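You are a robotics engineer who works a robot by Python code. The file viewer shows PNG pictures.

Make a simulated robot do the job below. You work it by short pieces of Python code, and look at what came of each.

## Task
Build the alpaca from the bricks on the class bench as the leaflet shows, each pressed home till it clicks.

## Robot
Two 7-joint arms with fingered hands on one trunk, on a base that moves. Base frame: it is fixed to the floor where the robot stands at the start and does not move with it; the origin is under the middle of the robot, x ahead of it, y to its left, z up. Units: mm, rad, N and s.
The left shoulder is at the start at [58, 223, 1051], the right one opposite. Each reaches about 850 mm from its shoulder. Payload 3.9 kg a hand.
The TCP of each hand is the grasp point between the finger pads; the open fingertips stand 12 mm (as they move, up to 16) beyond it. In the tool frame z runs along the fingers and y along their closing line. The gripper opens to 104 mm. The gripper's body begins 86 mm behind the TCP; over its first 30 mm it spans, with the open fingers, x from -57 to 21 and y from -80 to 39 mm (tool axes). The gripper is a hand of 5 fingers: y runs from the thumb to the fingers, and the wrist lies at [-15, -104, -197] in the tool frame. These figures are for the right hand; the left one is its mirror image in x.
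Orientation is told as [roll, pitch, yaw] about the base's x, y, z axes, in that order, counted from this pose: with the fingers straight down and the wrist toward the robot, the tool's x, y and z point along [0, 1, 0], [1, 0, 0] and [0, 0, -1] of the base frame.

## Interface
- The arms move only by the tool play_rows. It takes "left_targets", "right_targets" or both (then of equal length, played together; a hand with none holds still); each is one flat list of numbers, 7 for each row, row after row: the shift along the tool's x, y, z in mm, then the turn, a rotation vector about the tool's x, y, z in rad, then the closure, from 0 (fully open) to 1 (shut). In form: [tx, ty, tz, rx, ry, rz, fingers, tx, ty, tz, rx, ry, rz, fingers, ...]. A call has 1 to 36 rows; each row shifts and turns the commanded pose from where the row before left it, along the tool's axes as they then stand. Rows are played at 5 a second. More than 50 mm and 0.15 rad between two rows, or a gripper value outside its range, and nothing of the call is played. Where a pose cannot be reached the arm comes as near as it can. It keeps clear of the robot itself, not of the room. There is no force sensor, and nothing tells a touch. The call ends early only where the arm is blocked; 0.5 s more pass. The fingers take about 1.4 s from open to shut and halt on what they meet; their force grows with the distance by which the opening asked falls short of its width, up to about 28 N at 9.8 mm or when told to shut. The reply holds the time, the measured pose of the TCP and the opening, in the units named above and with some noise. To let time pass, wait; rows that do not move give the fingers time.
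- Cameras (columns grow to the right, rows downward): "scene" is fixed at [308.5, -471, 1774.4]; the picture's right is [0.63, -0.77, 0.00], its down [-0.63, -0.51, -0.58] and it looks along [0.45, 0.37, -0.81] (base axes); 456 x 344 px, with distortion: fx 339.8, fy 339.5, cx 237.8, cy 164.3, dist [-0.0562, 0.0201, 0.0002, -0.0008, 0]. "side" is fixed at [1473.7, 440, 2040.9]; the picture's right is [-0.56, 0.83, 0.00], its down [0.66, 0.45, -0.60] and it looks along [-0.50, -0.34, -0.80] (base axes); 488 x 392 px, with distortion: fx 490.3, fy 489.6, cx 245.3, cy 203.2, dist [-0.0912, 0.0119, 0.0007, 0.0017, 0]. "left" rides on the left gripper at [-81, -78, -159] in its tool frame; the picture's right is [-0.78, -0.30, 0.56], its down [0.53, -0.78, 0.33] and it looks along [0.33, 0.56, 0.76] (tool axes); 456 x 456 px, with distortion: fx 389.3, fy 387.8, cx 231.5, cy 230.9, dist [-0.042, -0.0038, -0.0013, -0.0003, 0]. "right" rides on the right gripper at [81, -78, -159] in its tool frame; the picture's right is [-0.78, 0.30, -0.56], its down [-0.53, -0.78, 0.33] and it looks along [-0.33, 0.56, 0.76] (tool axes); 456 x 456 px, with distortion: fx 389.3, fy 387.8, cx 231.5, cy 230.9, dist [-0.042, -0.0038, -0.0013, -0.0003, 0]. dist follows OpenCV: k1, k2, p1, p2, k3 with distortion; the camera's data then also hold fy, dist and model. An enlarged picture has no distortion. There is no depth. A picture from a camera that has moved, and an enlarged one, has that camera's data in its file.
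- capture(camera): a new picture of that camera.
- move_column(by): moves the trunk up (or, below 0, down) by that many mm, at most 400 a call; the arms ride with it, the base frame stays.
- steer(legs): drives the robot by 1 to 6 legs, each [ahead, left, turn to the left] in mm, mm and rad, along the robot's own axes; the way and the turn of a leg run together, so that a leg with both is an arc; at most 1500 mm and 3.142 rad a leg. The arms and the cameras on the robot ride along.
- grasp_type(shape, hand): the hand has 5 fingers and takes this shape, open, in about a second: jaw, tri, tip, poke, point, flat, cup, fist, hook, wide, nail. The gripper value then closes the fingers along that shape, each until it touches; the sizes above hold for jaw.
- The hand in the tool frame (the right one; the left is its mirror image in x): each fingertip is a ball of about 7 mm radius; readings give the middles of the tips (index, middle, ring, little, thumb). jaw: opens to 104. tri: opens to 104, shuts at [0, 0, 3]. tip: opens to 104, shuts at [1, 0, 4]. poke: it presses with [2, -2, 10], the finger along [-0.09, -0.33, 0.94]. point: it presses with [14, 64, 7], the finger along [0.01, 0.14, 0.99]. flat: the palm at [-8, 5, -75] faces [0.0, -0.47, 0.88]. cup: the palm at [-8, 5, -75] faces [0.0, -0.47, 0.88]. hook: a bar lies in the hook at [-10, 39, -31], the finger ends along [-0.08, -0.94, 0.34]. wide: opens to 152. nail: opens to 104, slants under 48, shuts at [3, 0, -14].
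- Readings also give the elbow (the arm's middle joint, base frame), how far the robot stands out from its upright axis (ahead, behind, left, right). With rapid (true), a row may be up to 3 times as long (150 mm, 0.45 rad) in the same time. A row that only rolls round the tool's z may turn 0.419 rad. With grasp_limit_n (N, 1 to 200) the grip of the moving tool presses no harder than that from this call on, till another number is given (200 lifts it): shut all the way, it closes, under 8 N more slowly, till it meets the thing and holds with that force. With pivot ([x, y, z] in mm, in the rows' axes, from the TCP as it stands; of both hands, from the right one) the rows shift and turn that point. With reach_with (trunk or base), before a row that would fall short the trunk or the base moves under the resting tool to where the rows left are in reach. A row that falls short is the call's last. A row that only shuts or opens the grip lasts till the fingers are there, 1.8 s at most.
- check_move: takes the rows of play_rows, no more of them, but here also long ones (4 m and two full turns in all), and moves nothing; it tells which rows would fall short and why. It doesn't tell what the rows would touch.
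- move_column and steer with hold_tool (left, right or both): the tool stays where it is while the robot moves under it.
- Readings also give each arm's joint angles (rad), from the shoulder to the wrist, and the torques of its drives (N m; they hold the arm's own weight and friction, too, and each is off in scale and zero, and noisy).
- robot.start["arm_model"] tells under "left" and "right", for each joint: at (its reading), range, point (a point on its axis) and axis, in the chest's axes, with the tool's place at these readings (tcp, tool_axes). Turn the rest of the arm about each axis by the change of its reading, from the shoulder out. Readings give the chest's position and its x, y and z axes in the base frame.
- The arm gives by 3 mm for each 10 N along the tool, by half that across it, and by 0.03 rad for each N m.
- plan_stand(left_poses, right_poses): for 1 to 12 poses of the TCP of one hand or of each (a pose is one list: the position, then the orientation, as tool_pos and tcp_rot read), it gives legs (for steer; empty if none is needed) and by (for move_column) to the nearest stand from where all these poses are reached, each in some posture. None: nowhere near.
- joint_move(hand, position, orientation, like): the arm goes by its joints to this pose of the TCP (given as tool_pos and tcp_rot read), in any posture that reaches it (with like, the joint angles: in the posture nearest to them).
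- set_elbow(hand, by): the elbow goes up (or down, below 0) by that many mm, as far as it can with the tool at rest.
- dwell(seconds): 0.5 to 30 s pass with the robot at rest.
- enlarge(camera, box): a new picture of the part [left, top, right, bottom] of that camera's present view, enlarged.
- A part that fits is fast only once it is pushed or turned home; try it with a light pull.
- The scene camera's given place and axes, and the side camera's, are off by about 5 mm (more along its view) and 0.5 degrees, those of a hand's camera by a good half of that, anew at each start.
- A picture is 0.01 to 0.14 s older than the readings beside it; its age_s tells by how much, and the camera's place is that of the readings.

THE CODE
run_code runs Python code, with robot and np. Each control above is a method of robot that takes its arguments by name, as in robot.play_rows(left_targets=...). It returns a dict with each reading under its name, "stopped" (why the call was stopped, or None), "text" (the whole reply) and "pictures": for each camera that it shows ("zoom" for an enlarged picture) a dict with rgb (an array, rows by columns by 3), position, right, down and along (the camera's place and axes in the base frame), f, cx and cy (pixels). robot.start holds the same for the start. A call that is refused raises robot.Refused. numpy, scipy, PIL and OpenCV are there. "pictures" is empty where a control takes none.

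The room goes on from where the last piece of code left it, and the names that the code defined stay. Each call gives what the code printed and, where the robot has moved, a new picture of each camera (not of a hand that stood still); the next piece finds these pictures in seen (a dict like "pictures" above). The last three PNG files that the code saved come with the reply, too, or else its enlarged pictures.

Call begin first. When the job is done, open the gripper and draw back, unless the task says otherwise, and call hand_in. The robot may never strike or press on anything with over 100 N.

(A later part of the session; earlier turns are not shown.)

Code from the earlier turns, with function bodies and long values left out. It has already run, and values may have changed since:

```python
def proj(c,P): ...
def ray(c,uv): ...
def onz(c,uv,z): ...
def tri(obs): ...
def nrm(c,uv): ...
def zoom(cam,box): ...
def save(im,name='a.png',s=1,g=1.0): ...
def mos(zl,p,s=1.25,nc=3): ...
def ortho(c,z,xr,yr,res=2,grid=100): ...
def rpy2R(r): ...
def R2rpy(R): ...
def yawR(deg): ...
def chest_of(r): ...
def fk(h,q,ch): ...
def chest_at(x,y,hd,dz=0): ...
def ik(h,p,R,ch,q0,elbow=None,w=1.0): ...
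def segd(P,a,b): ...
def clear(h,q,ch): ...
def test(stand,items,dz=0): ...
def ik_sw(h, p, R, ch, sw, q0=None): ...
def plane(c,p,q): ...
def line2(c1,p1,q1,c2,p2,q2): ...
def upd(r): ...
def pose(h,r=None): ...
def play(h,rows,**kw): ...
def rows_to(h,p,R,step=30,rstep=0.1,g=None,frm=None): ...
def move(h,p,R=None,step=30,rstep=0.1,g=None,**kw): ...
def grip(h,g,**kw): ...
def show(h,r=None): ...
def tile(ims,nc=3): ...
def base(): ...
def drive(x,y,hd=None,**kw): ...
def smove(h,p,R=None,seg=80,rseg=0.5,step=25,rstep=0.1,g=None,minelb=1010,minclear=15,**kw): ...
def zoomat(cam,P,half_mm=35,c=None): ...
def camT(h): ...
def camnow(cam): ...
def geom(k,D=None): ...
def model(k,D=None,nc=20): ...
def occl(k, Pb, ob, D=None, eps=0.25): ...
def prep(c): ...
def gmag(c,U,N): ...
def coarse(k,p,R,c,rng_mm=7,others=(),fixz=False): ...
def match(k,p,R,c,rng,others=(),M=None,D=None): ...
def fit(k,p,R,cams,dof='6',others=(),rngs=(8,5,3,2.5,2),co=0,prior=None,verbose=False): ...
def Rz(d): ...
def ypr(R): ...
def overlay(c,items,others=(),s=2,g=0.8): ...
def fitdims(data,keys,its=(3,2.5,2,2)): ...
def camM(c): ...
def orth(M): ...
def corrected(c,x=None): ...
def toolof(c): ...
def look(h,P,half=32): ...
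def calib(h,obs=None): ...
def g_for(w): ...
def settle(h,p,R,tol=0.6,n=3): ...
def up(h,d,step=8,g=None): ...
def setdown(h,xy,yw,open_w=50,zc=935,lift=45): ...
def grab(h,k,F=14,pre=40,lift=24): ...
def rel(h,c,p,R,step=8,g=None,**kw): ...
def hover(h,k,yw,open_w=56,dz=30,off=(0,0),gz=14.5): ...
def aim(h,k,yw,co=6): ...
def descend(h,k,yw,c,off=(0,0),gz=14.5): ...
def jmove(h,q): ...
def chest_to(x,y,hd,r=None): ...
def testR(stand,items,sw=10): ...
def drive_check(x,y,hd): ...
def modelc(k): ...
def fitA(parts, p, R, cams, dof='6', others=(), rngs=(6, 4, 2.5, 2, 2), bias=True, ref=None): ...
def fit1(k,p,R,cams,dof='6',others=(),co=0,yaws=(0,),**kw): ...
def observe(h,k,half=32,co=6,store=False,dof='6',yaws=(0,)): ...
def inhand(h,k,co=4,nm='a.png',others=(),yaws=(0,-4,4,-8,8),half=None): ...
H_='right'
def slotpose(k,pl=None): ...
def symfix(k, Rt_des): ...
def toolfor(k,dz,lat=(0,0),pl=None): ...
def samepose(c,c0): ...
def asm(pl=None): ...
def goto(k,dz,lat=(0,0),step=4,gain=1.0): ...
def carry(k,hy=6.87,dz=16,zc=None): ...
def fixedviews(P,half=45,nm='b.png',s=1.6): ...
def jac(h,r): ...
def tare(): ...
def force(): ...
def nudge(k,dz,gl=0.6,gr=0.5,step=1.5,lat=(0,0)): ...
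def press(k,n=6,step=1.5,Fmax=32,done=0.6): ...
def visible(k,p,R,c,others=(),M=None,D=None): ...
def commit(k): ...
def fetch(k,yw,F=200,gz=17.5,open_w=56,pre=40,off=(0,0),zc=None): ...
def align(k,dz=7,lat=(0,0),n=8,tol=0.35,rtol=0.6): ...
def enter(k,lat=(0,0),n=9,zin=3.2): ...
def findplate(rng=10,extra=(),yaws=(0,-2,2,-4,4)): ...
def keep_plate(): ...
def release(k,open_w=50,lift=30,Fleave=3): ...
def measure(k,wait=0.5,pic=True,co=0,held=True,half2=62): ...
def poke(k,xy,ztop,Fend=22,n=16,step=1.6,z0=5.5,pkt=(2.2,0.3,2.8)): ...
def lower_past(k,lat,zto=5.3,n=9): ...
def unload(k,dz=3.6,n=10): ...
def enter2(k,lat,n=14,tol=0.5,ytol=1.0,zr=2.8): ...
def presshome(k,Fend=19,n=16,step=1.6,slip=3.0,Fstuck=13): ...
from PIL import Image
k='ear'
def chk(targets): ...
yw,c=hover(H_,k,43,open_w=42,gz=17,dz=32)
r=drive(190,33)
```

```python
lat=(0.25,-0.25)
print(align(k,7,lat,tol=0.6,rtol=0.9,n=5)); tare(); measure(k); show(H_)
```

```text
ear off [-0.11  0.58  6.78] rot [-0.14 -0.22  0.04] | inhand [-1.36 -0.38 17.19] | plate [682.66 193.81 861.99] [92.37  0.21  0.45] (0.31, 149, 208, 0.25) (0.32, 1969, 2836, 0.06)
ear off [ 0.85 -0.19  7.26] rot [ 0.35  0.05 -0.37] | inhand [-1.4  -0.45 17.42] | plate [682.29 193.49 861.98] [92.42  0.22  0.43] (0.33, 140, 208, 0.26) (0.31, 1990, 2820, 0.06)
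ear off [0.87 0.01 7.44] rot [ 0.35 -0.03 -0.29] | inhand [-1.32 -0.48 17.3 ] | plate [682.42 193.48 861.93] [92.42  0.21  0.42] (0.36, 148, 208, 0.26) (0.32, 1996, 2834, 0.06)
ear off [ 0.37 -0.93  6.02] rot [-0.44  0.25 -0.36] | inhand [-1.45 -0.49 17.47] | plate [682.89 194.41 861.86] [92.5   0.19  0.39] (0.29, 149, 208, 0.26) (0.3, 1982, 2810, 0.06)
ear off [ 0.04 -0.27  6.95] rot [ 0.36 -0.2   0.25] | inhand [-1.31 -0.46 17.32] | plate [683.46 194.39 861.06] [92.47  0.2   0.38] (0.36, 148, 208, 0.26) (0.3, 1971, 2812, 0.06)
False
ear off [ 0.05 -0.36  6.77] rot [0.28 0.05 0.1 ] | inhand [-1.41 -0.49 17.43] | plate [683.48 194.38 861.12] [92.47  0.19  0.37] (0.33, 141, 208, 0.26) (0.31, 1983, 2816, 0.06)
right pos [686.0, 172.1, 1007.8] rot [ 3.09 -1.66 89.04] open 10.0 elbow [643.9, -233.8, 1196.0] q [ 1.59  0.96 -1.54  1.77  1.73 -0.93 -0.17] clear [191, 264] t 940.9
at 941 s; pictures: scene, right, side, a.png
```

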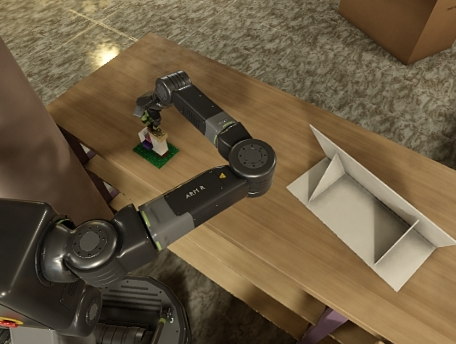

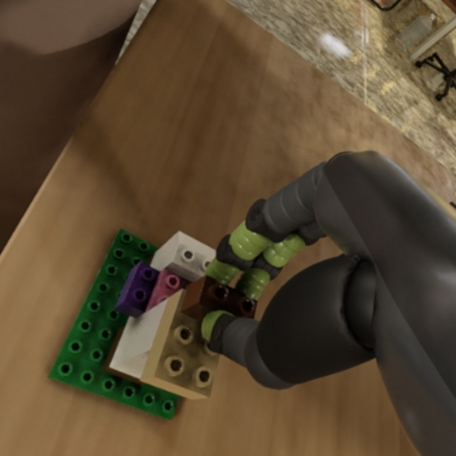

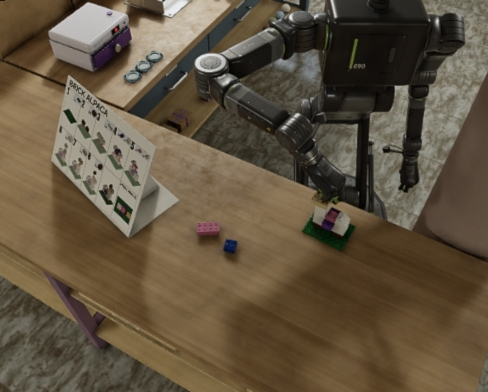

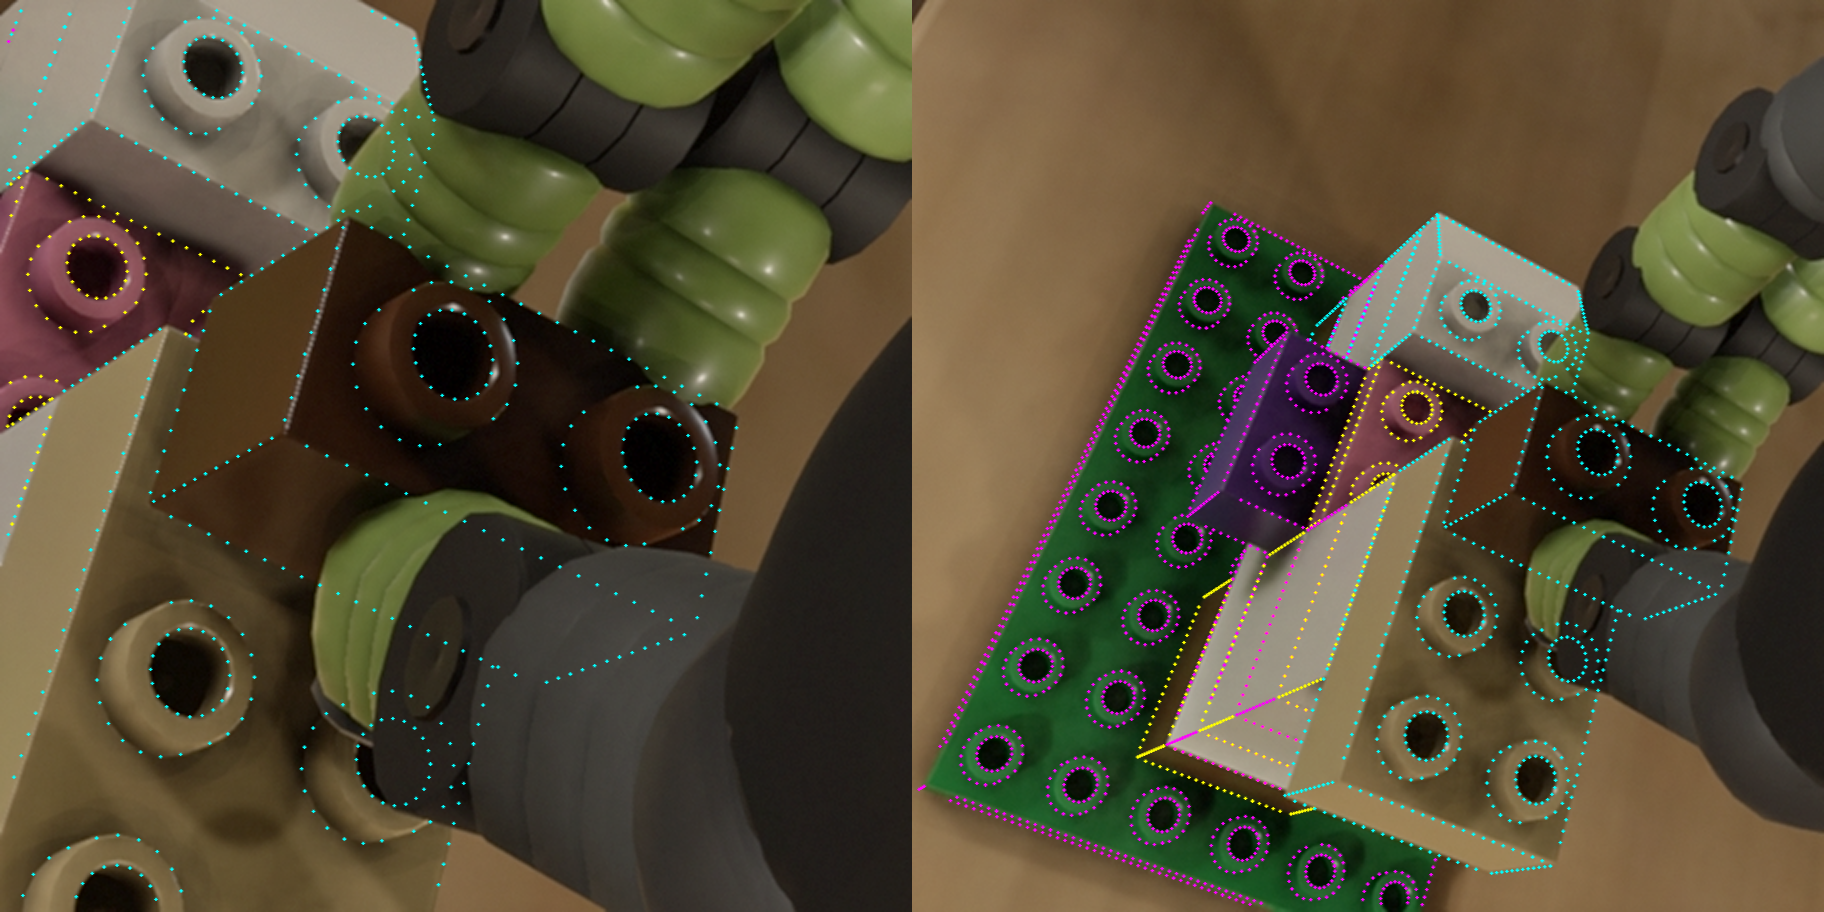

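```python
ok=enter2(k,lat,zr=2.8); print(ok)
if ok:
    ok,F=presshome(k,Fend=12,Fstuck=9,step=1.3,slip=2.2); print(ok,F)
```

```text
ear off [ 1.04 -0.46  5.4 ] rot [ 0.38 -0.18  0.23] | inhand [-1.31 -0.46 17.32] | plate [682.83 193.14 860.8 ] [92.46  0.18  0.39] (0.36, 151, 208, 0.26) (0.32, 1955, 2821, 0.06)
   F [ 0.06 -0.45  0.47]
ear off [ 1.   -0.85  3.64] rot [-0.44 -0.14  0.26] | inhand [-1.3  -0.51 17.28] | plate [682.85 193.22 861.99] [92.39  0.16  0.47] (0.25, 153, 208, 0.25) (0.32, 1994, 2850, 0.06)
   F [ 0.1  -0.22  0.1 ]
ear off [ 0.26 -0.76  3.47] rot [-0.06  0.12  0.23] | inhand [-1.31 -0.5  17.3 ] | plate [683.04 193.55 862.16] [92.37  0.19  0.39] (0.36, 150, 208, 0.25) (0.32, 1945, 2853, 0.06)
   F [-0.03 -0.05 -0.1 ]
ear off [ 0.61 -0.49  2.66] rot [-0.13 -0.28  0.05] | inhand [-1.24 -0.48 17.17] | plate [682.55 193.55 862.95] [92.2   0.25  0.4 ] (0.32, 145, 208, 0.25) (0.32, 1957, 2849, 0.06)
   F [ 0.39 -0.7  -0.9 ]
True
ear off [ 0.63 -0.52  2.34] rot [-0.45 -0.    0.03] | inhand [-1.4  -0.66 17.01] | plate [682.55 193.56 862.98] [92.22  0.26  0.38] (0.32, 148, 208, 0.26) (0.29, 1968, 2853, 0.06)
   tot 1.3 F [-0.46 -0.06 -2.04] open 9.9
ear off [ 0.6  -0.44  2.4 ] rot [-0.36 -0.36  0.1 ] | inhand [-1.25 -0.62 16.83] | plate [682.4  193.48 861.4 ] [92.24  0.18  0.38] (0.26, 145, 208, 0.26) (0.3, 1971, 2848, 0.06)
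   tot 2.6 F [-0.11 -0.48 -2.47] open 9.9
ear off [ 0.58 -0.39  1.91] rot [-0.68 -0.07  0.14] | inhand [-1.33 -0.88 16.55] | plate [683.14 194.18 861.91] [92.28  0.19  0.38] (0.28, 139, 208, 0.26) (0.29, 1965, 2861, 0.06)
   tot 3.9 F [-0.29  0.69 -5.07] open 10.2
ear off [ 0.73 -0.62 -0.68] rot [-1.24  0.03 -0.03] | inhand [-1.71 -0.78 17.02] | plate [683.08 193.26 861.13] [92.12  0.23  0.34] (0.29, 144, 208, 0.26) (0.32, 1946, 2877, 0.06)
   tot 5.2 F [-0.42  1.   -3.01] open 10.2
ear off [ 1.06 -1.04 -1.47] rot [-1.12 -0.47 -0.26] | inhand [-1.91 -0.4  17.31] | plate [684.16 194.08 861.51] [92.15  0.1   0.31] (0.31, 123, 178, 0.31) (0.32, 1972, 2880, 0.06)
   tot 6.5 F [-0.08  0.59 -5.  ] open 10.2
ear off [ 0.75 -0.71 -1.06] rot [-0.77 -0.22 -0.06] | inhand [-1.52 -0.78 16.7 ] | plate [684.14 194.05 861.42] [92.15  0.12  0.32] (0.34, 137, 208, 0.25) (0.31, 1959, 2867, 0.06)
   tot 7.8 F [ 0.46  0.65 -7.1 ] open 10.2
ear off [ 0.75 -0.62 -1.  ] rot [-0.71 -0.3  -0.  ] | inhand [-1.53 -0.76 16.5 ] | plate [684.31 194.42 863.68] [92.16  0.11  0.34] (0.33, 135, 205, 0.26) (0.3, 1966, 2868, 0.06)
   tot 9.1 F [-0.68  0.08 -8.6 ] open 10.3
ear off [ 0.75 -0.59 -1.  ] rot [-0.68 -0.33  0.03] | inhand [-0.58 -0.89 16.35] | plate [683.01 194.02 861.22] [92.22  0.12  0.37] (0.32, 144, 205, 0.25) (0.32, 1934, 2848, 0.06)
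   tot 10.4 F [ -0.86   0.42 -10.54] open 10.3
ear off [ 0.82 -0.63 -1.01] rot [-0.76 -0.49  0.01] | inhand [-0.61 -0.81 16.21] | plate [683.02 194.04 861.14] [92.21  0.14  0.4 ] (0.29, 149, 208, 0.25) (0.32, 1957, 2884, 0.06)
   tot 11.7 F [ -0.56   0.93 -13.5 ] open 10.4
True 13.496728781839584
at 954 s; pictures: scene, right, side, a.png
```

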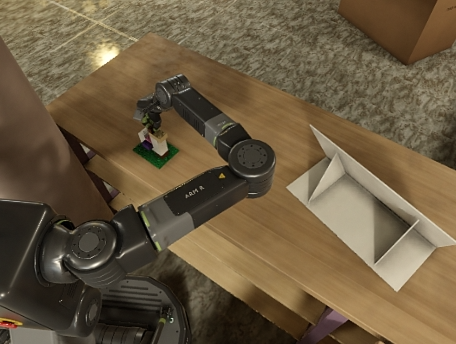

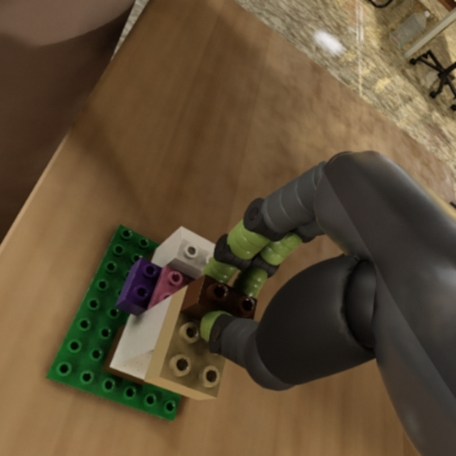

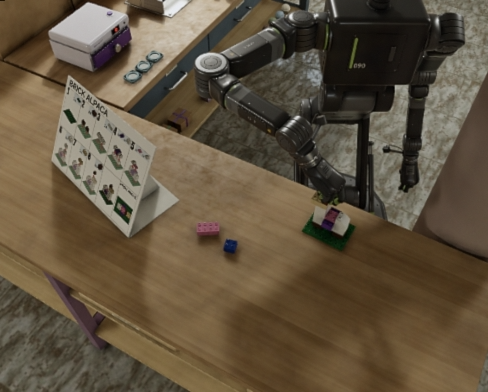

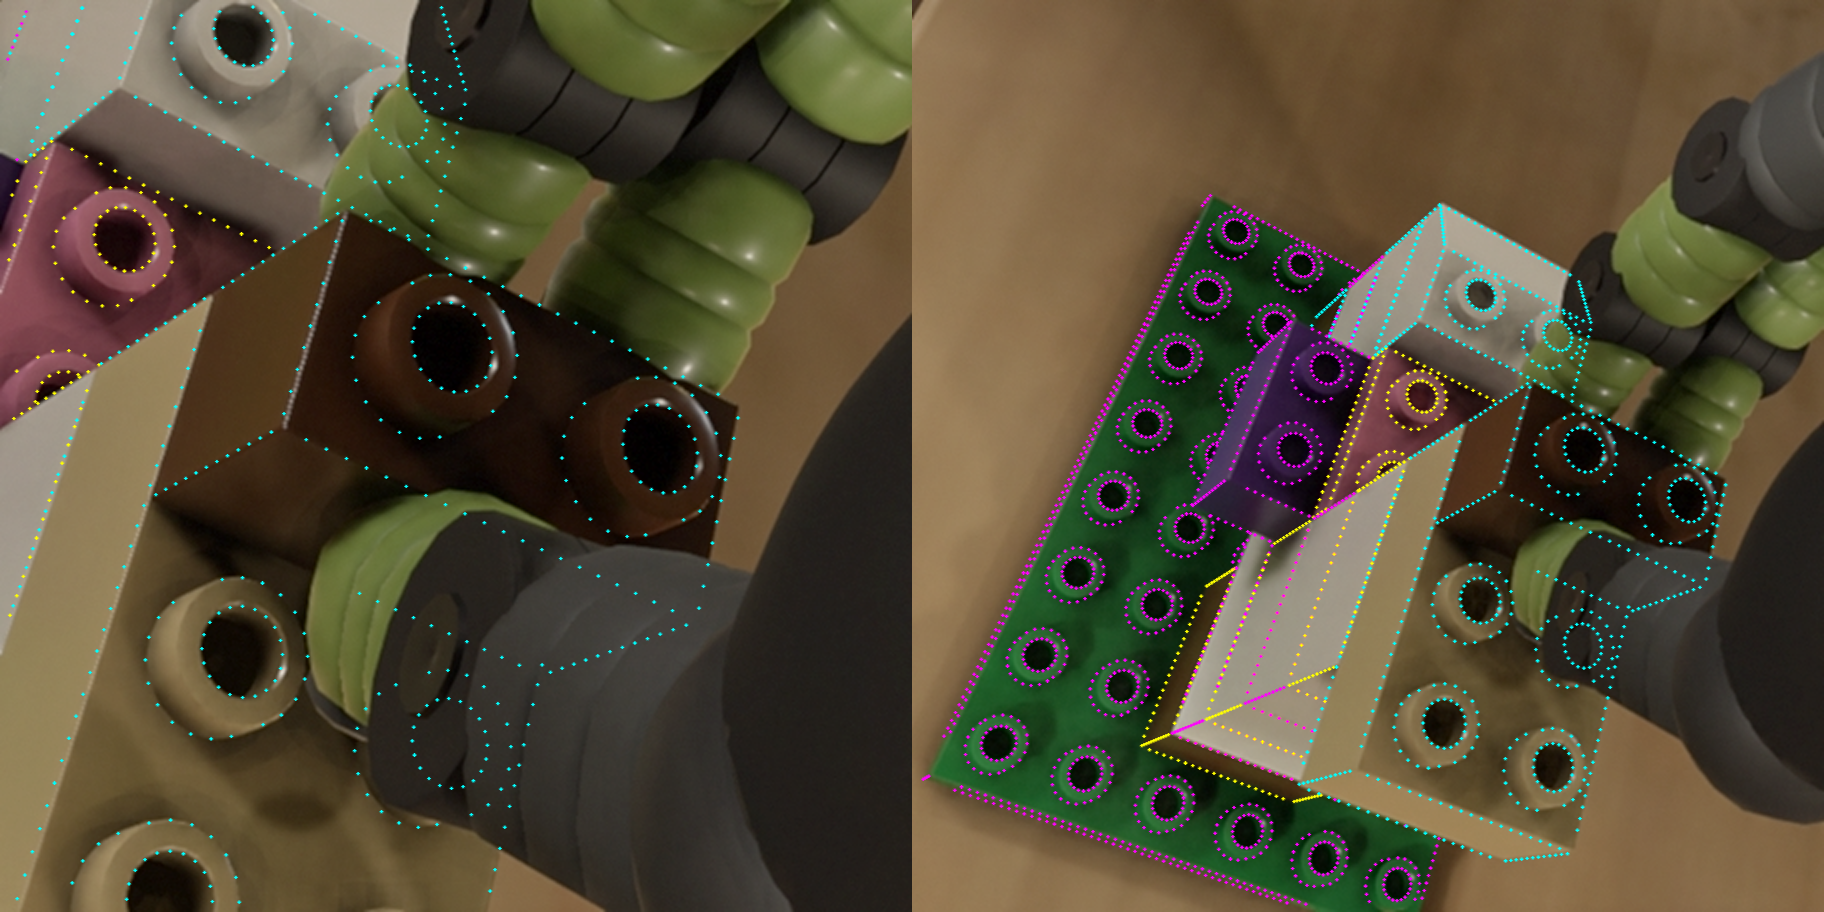

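```python
release(k,open_w=32,lift=36,Fleave=2); show(H_)
fixedviews(np.array([684,180,940.]),90)
```

```text
F [-0.43  0.96 -4.03]
ear off [ 0.69 -0.57 -0.85] rot [-0.82 -0.25 -0.01] | inhand [-0.6  -0.99 16.75] | plate [682.93 194.23 862.06] [92.2   0.26  0.4 ] (0.32, 149, 208, 0.25) (0.32, 1937, 2881, 0.06)
ear off [ 0.42 -0.3  -0.62] rot [-0.58 -0.12  0.18] | inhand [-1.98 -3.15 49.98] | plate [683.67 192.06 862.37] [92.23  0.27  0.31] (0.25, 151, 208, 0.28) (0.31, 2130, 2948, 0.06)
right pos [685.1, 172.5, 1032.9] rot [ 2.81 -1.55 88.46] open 33.5 elbow [643.3, -230.7, 1205.7] q [ 1.64  0.95 -1.54  1.77  1.75 -0.98 -0.14] clear [195, 264] t 958.9
at 959 s; pictures: scene, right, side, a.png, b.png
```

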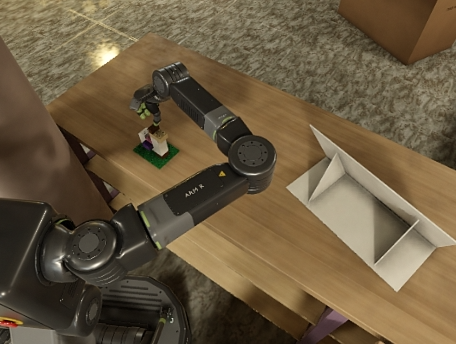

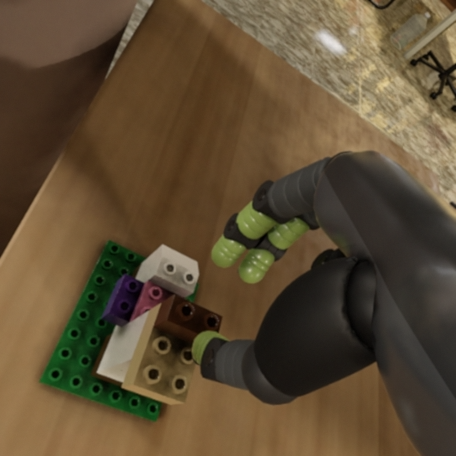

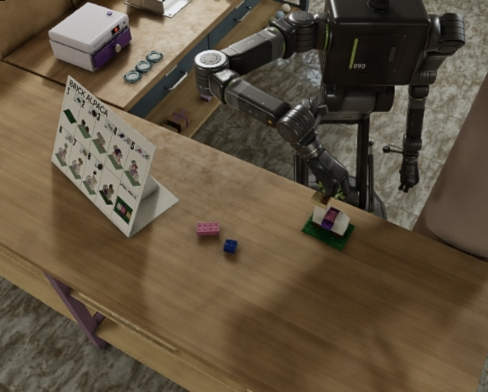

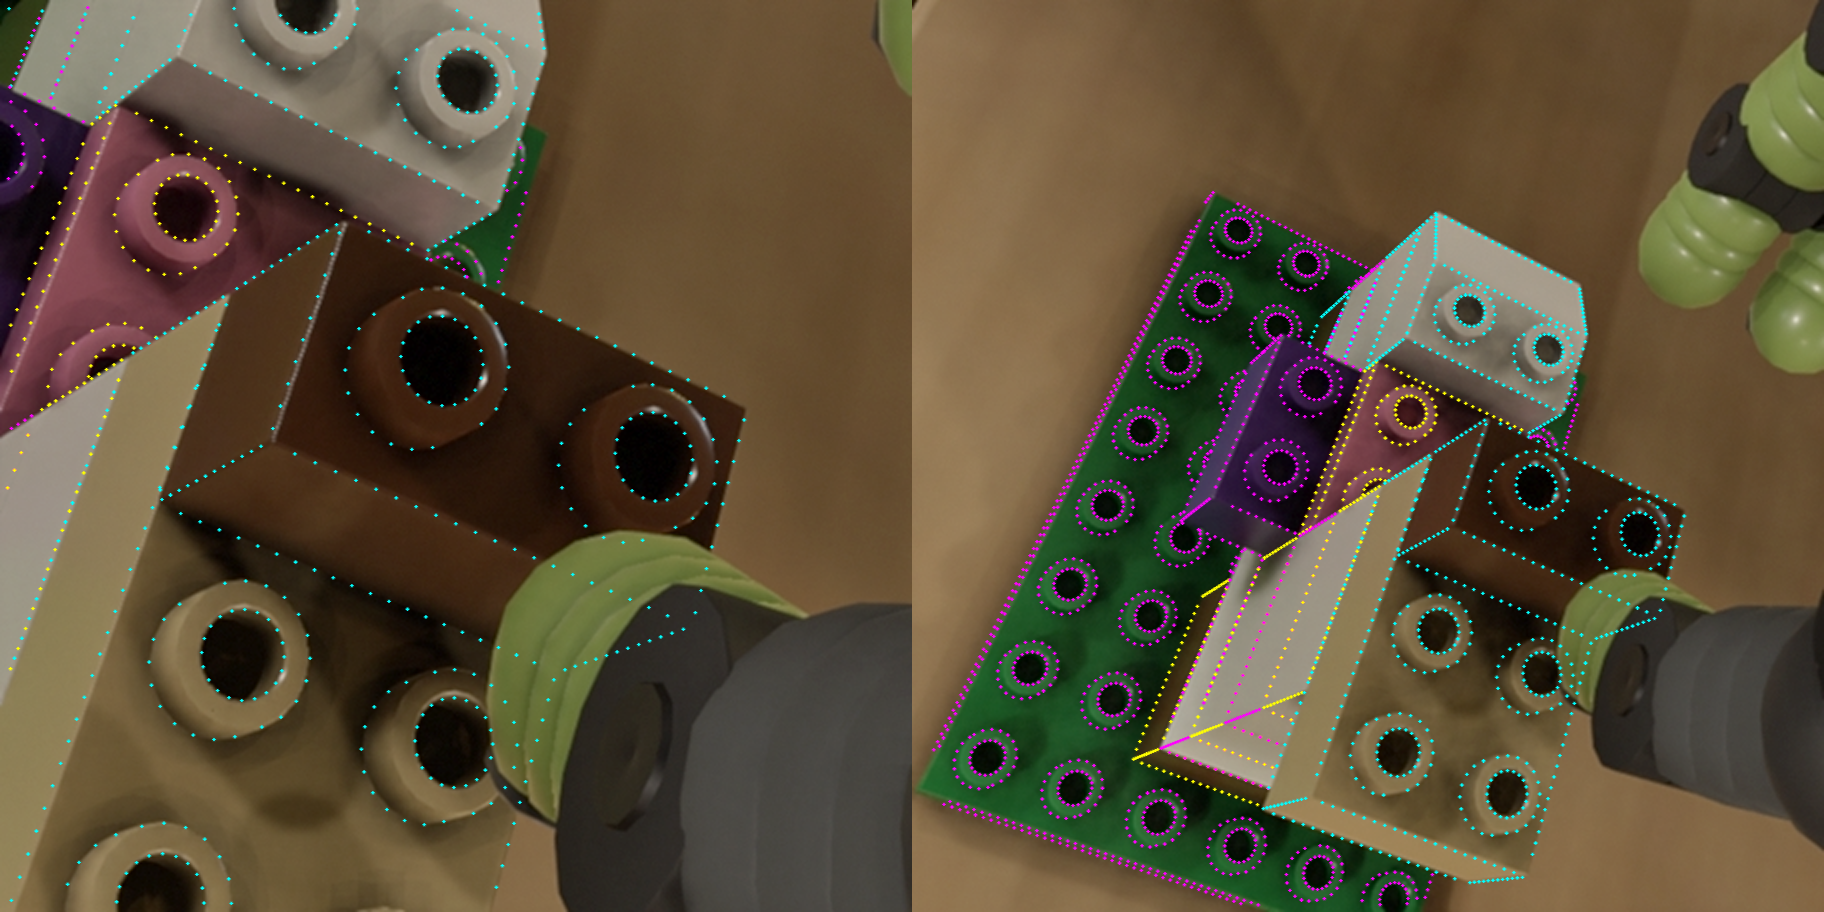

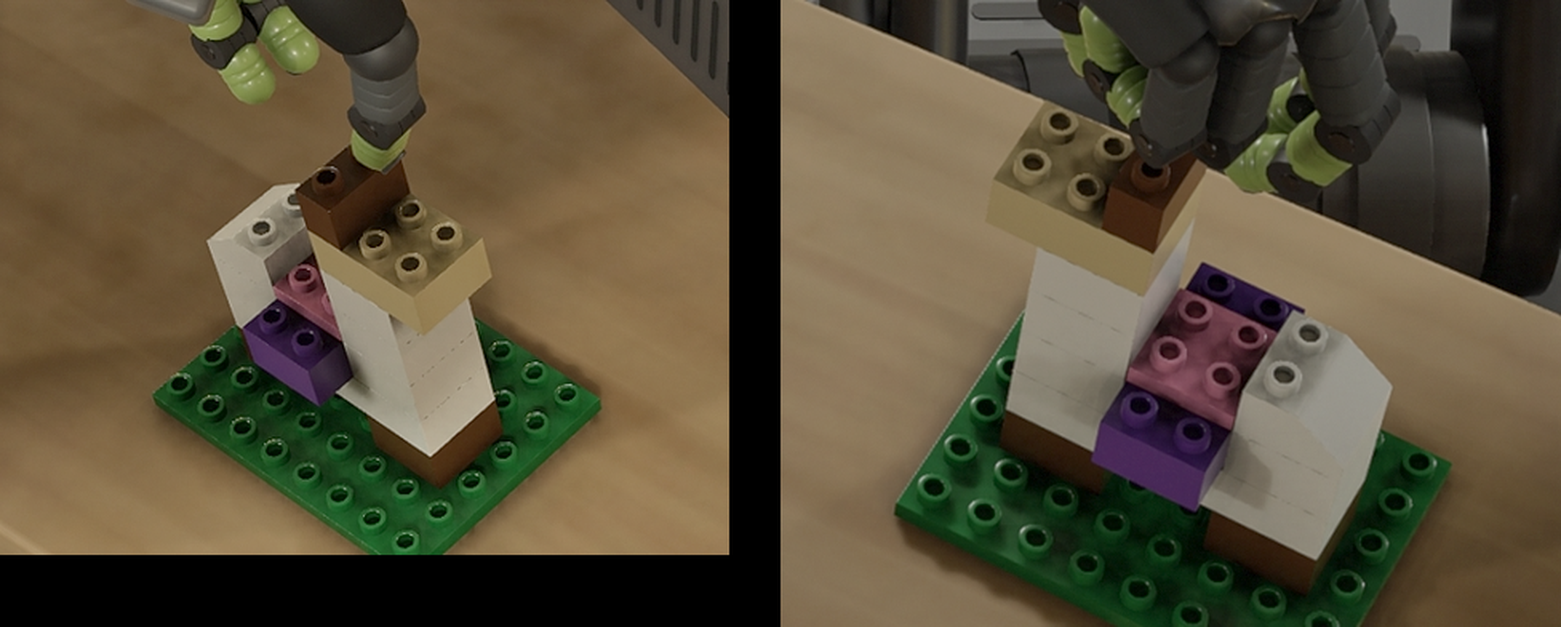

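```python
commit('ear')
up(H_,30,12)
smove(H_,[740,0,1065],yawR(80)); show(H_)
a=zoomat('scene',np.array([684,190,925.]),88); b=zoomat('side',np.array([684,190,925.]),88)
save(tile([a['rgb'],b['rgb']],2),'a.png',2,0.75)
cs=[zoomat('side',np.array(P,float),45) for P in ([700,162,895],[700,225,905],[695,160,965])]+[zoomat('scene',np.array(P,float),50) for P in ([670,165,895],[668,220,905],[675,155,965])]
save(tile([np.array(Image.fromarray(c['rgb']).resize((488,400))) for c in cs],3),'b.png',1.3,0.7)
```

```text
right pos [738.5, -1.1, 1067.4] rot [ 0.11  0.   79.64] open 33.5 elbow [578.0, -355.9, 1204.4] q [ 1.72  1.38 -1.49  1.84  1.85 -1.15 -0.34] clear [193, 434] t 963.4
at 963 s; pictures: scene, right, side, a.png, b.png
```

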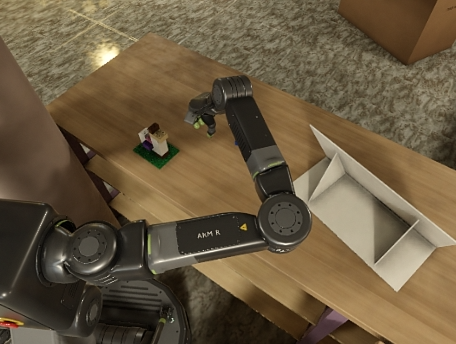

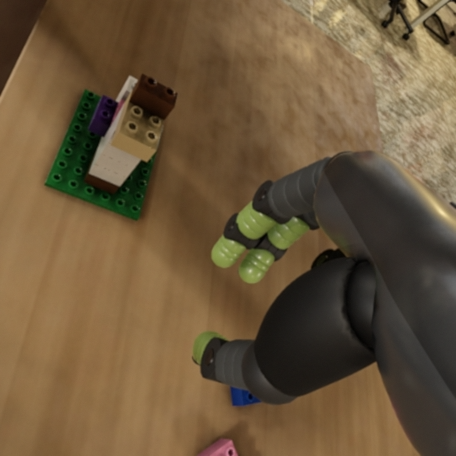

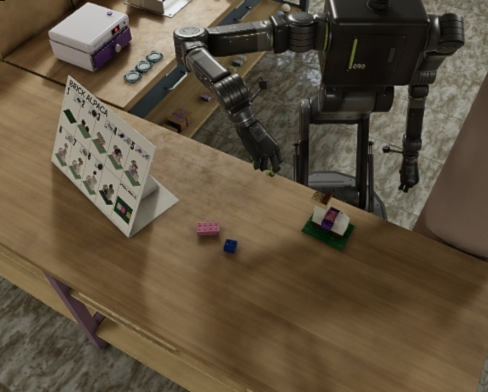

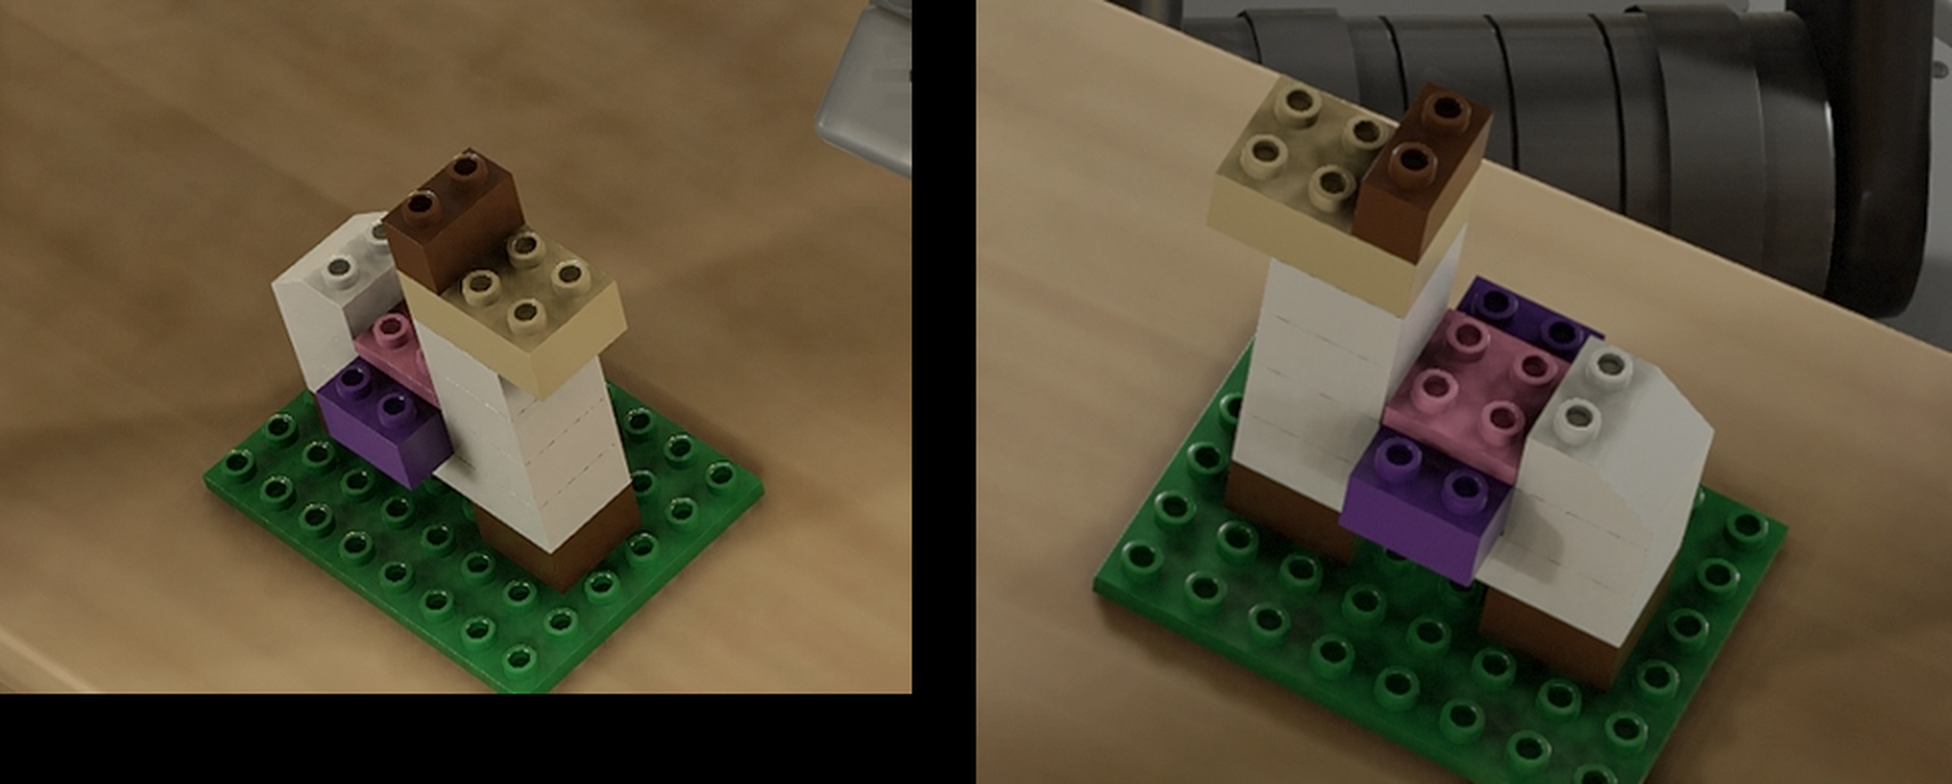

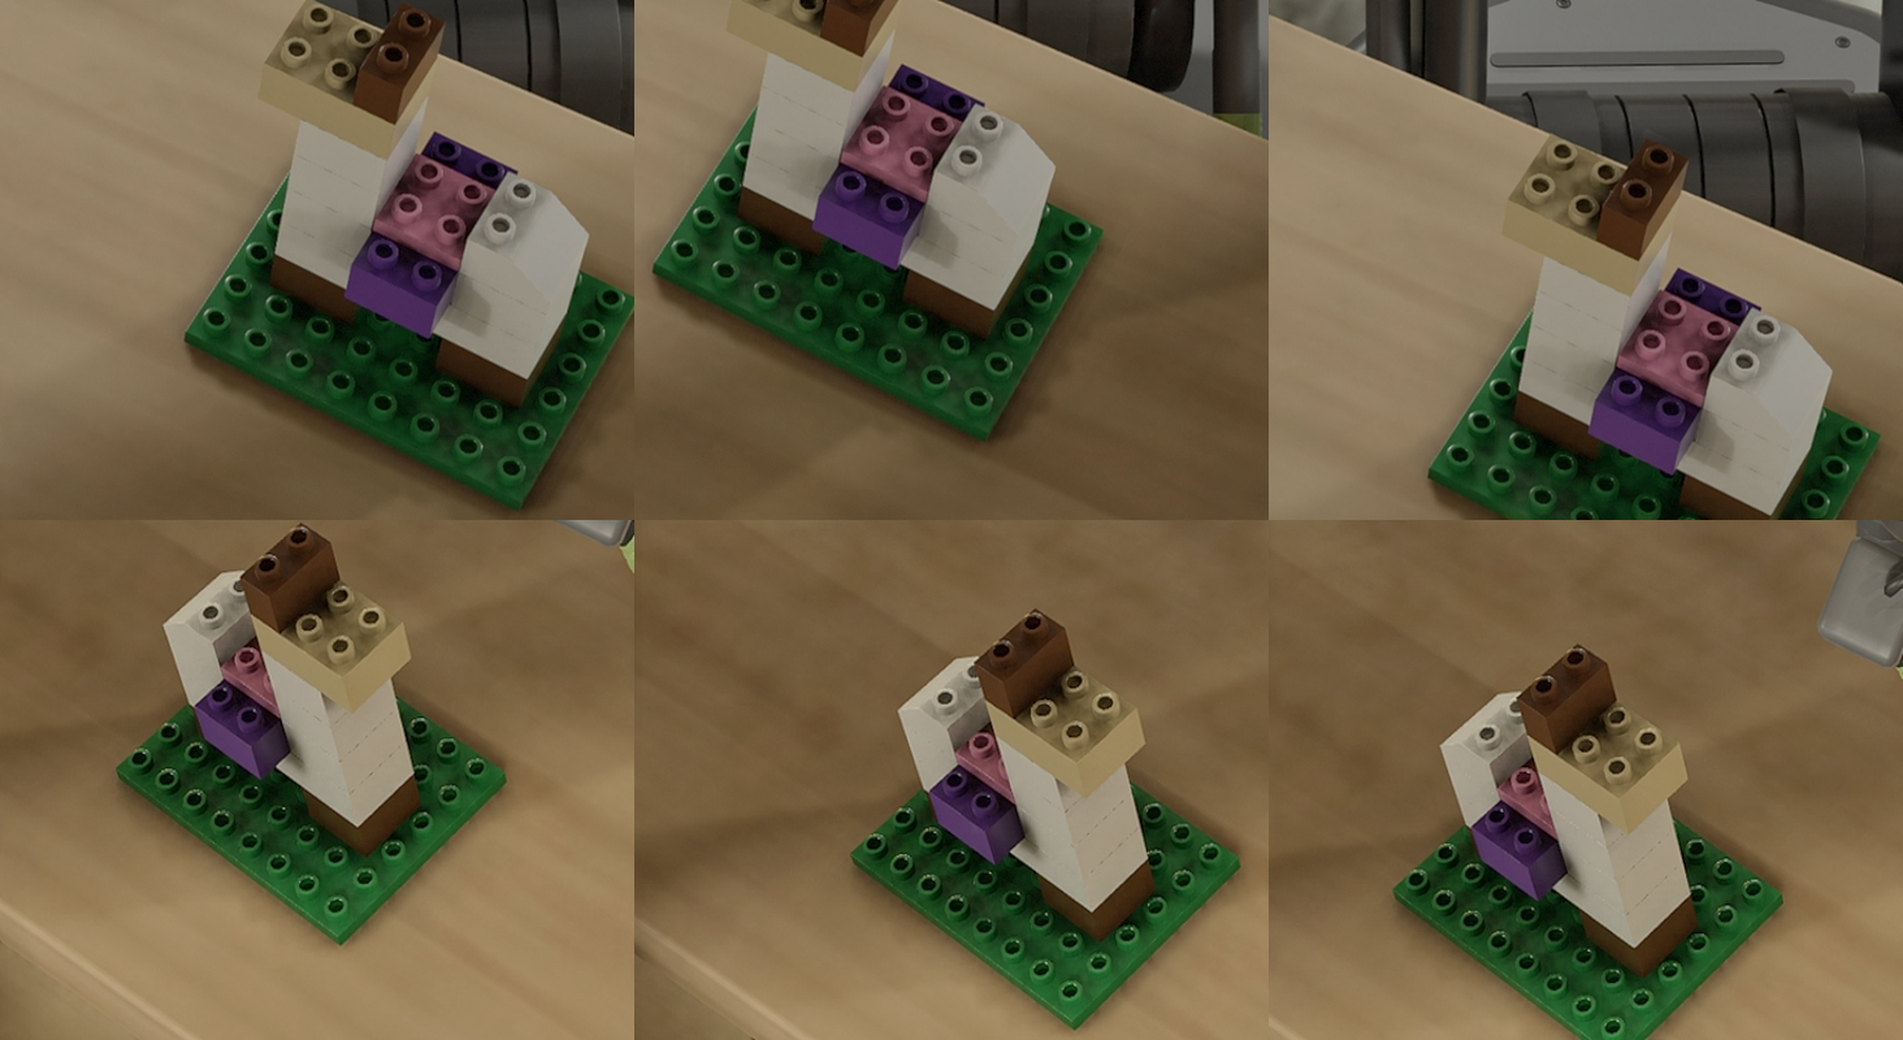

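```python
smove(H_,[640,30,1050],yawR(68)); smove(H_,[630,40,950],yawR(62)); show(H_)
upd(robot.dwell(seconds=0.6))
c0=look(H_,np.array([684,190,925.]),90)
cs=[look(H_,np.array(P,float),38) for P in ([672,158,885],[668,215,900],[672,158,930],[672,158,978])]
save(c0['rgb'],'a.png',2,0.75)
save(tile([c['rgb'] for c in cs],2),'b.png',1.6,0.65)
```

```text
right pos [629.2, 39.3, 949.4] rot [ 0.11  0.11 62.17] open 33.5 elbow [574.2, -358.5, 1186.8] q [ 1.48  1.39 -1.64  2.34  1.06 -0.9   0.64] clear [227, 351] t 967.8
at 968 s; pictures: scene, right, side, a.png, b.png
```

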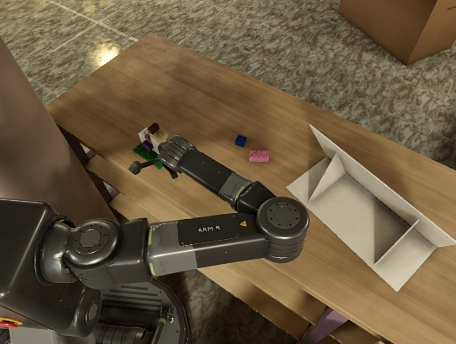

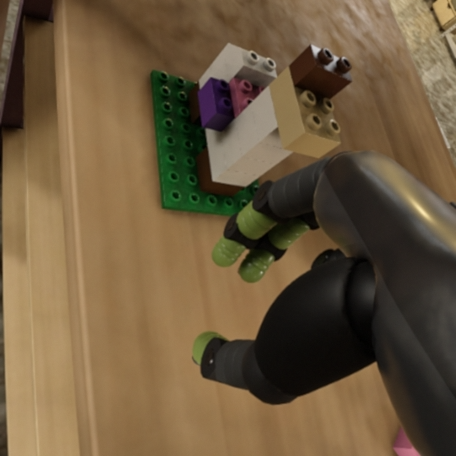

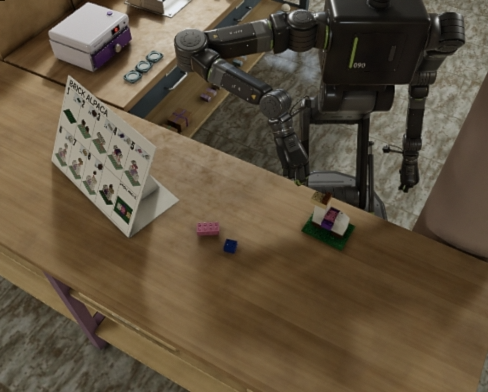

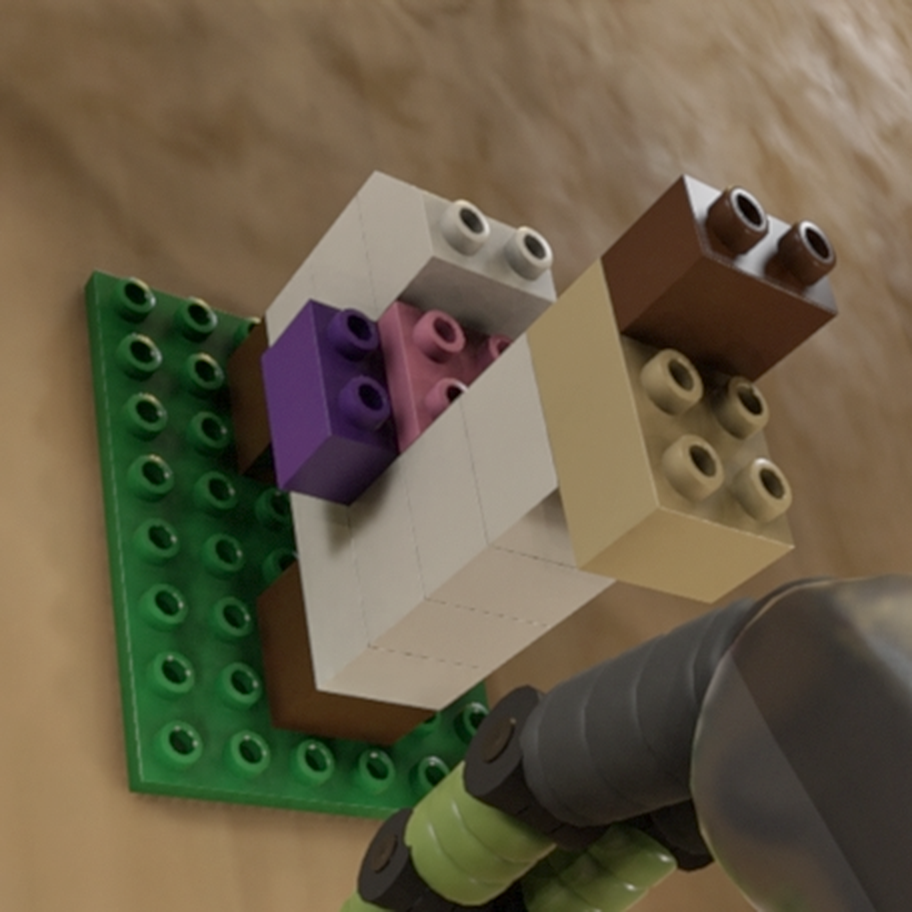

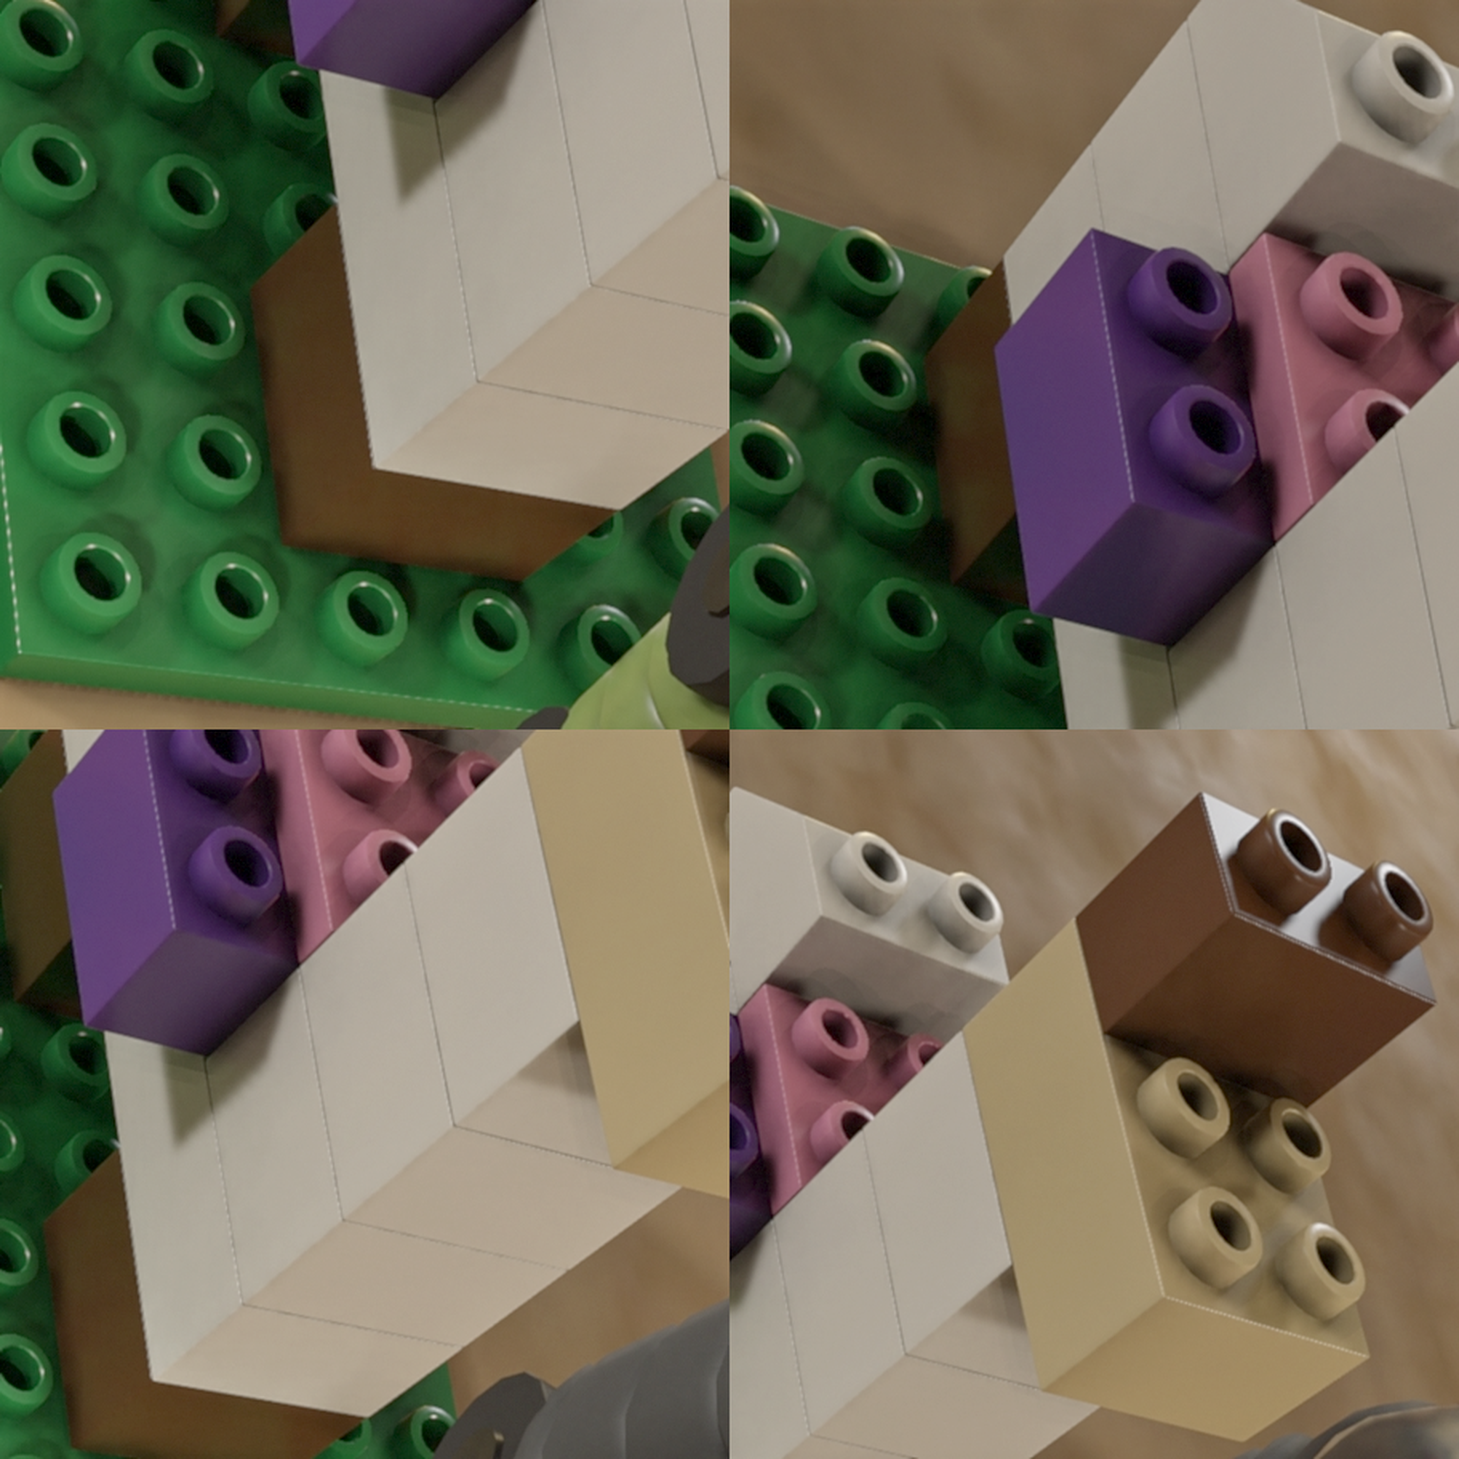

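```python
cs=[look(H_,np.array(P,float),20) for P in ([667,232,885],[670,158,885])]
save(tile([c['rgb'] for c in cs],2),'b.png',2,0.6)
smove(H_,[635,25,1070],yawR(62)); grip(H_,0.0); show(H_)
print(drive_check(90,10,35))
r=drive(90,10); print(r.get('stopped')); show(H_)
upd(robot.dwell(seconds=2))
a=zoomat('scene',np.array([684,190,925.]),100); b=zoomat('side',np.array([684,190,925.]),100)
save(tile([a['rgb'],b['rgb']],2),'a.png',1.8,0.75)
```

```text
right pos [632.0, 24.2, 1072.0] rot [ 0.06 -0.11 62.05] open 95.9 elbow [566.2, -369.1, 1205.6] q [ 1.7   1.44 -1.39  2.33  1.5  -1.18  0.47] clear [240, 368] t 975.7
[240. 209.]
base [88.7 12.9] 34.89312972346713
None
right pos [536.8, 4.9, 1071.5] rot [-0.06 -0.11 61.99] open 95.9 elbow [467.7, -386.2, 1208.2] q [ 1.7   1.43 -1.4   2.32  1.5  -1.18  0.47] clear [329, 353] t 977.8
at 980 s; pictures: scene, right, left, side, b.png, a.png
```

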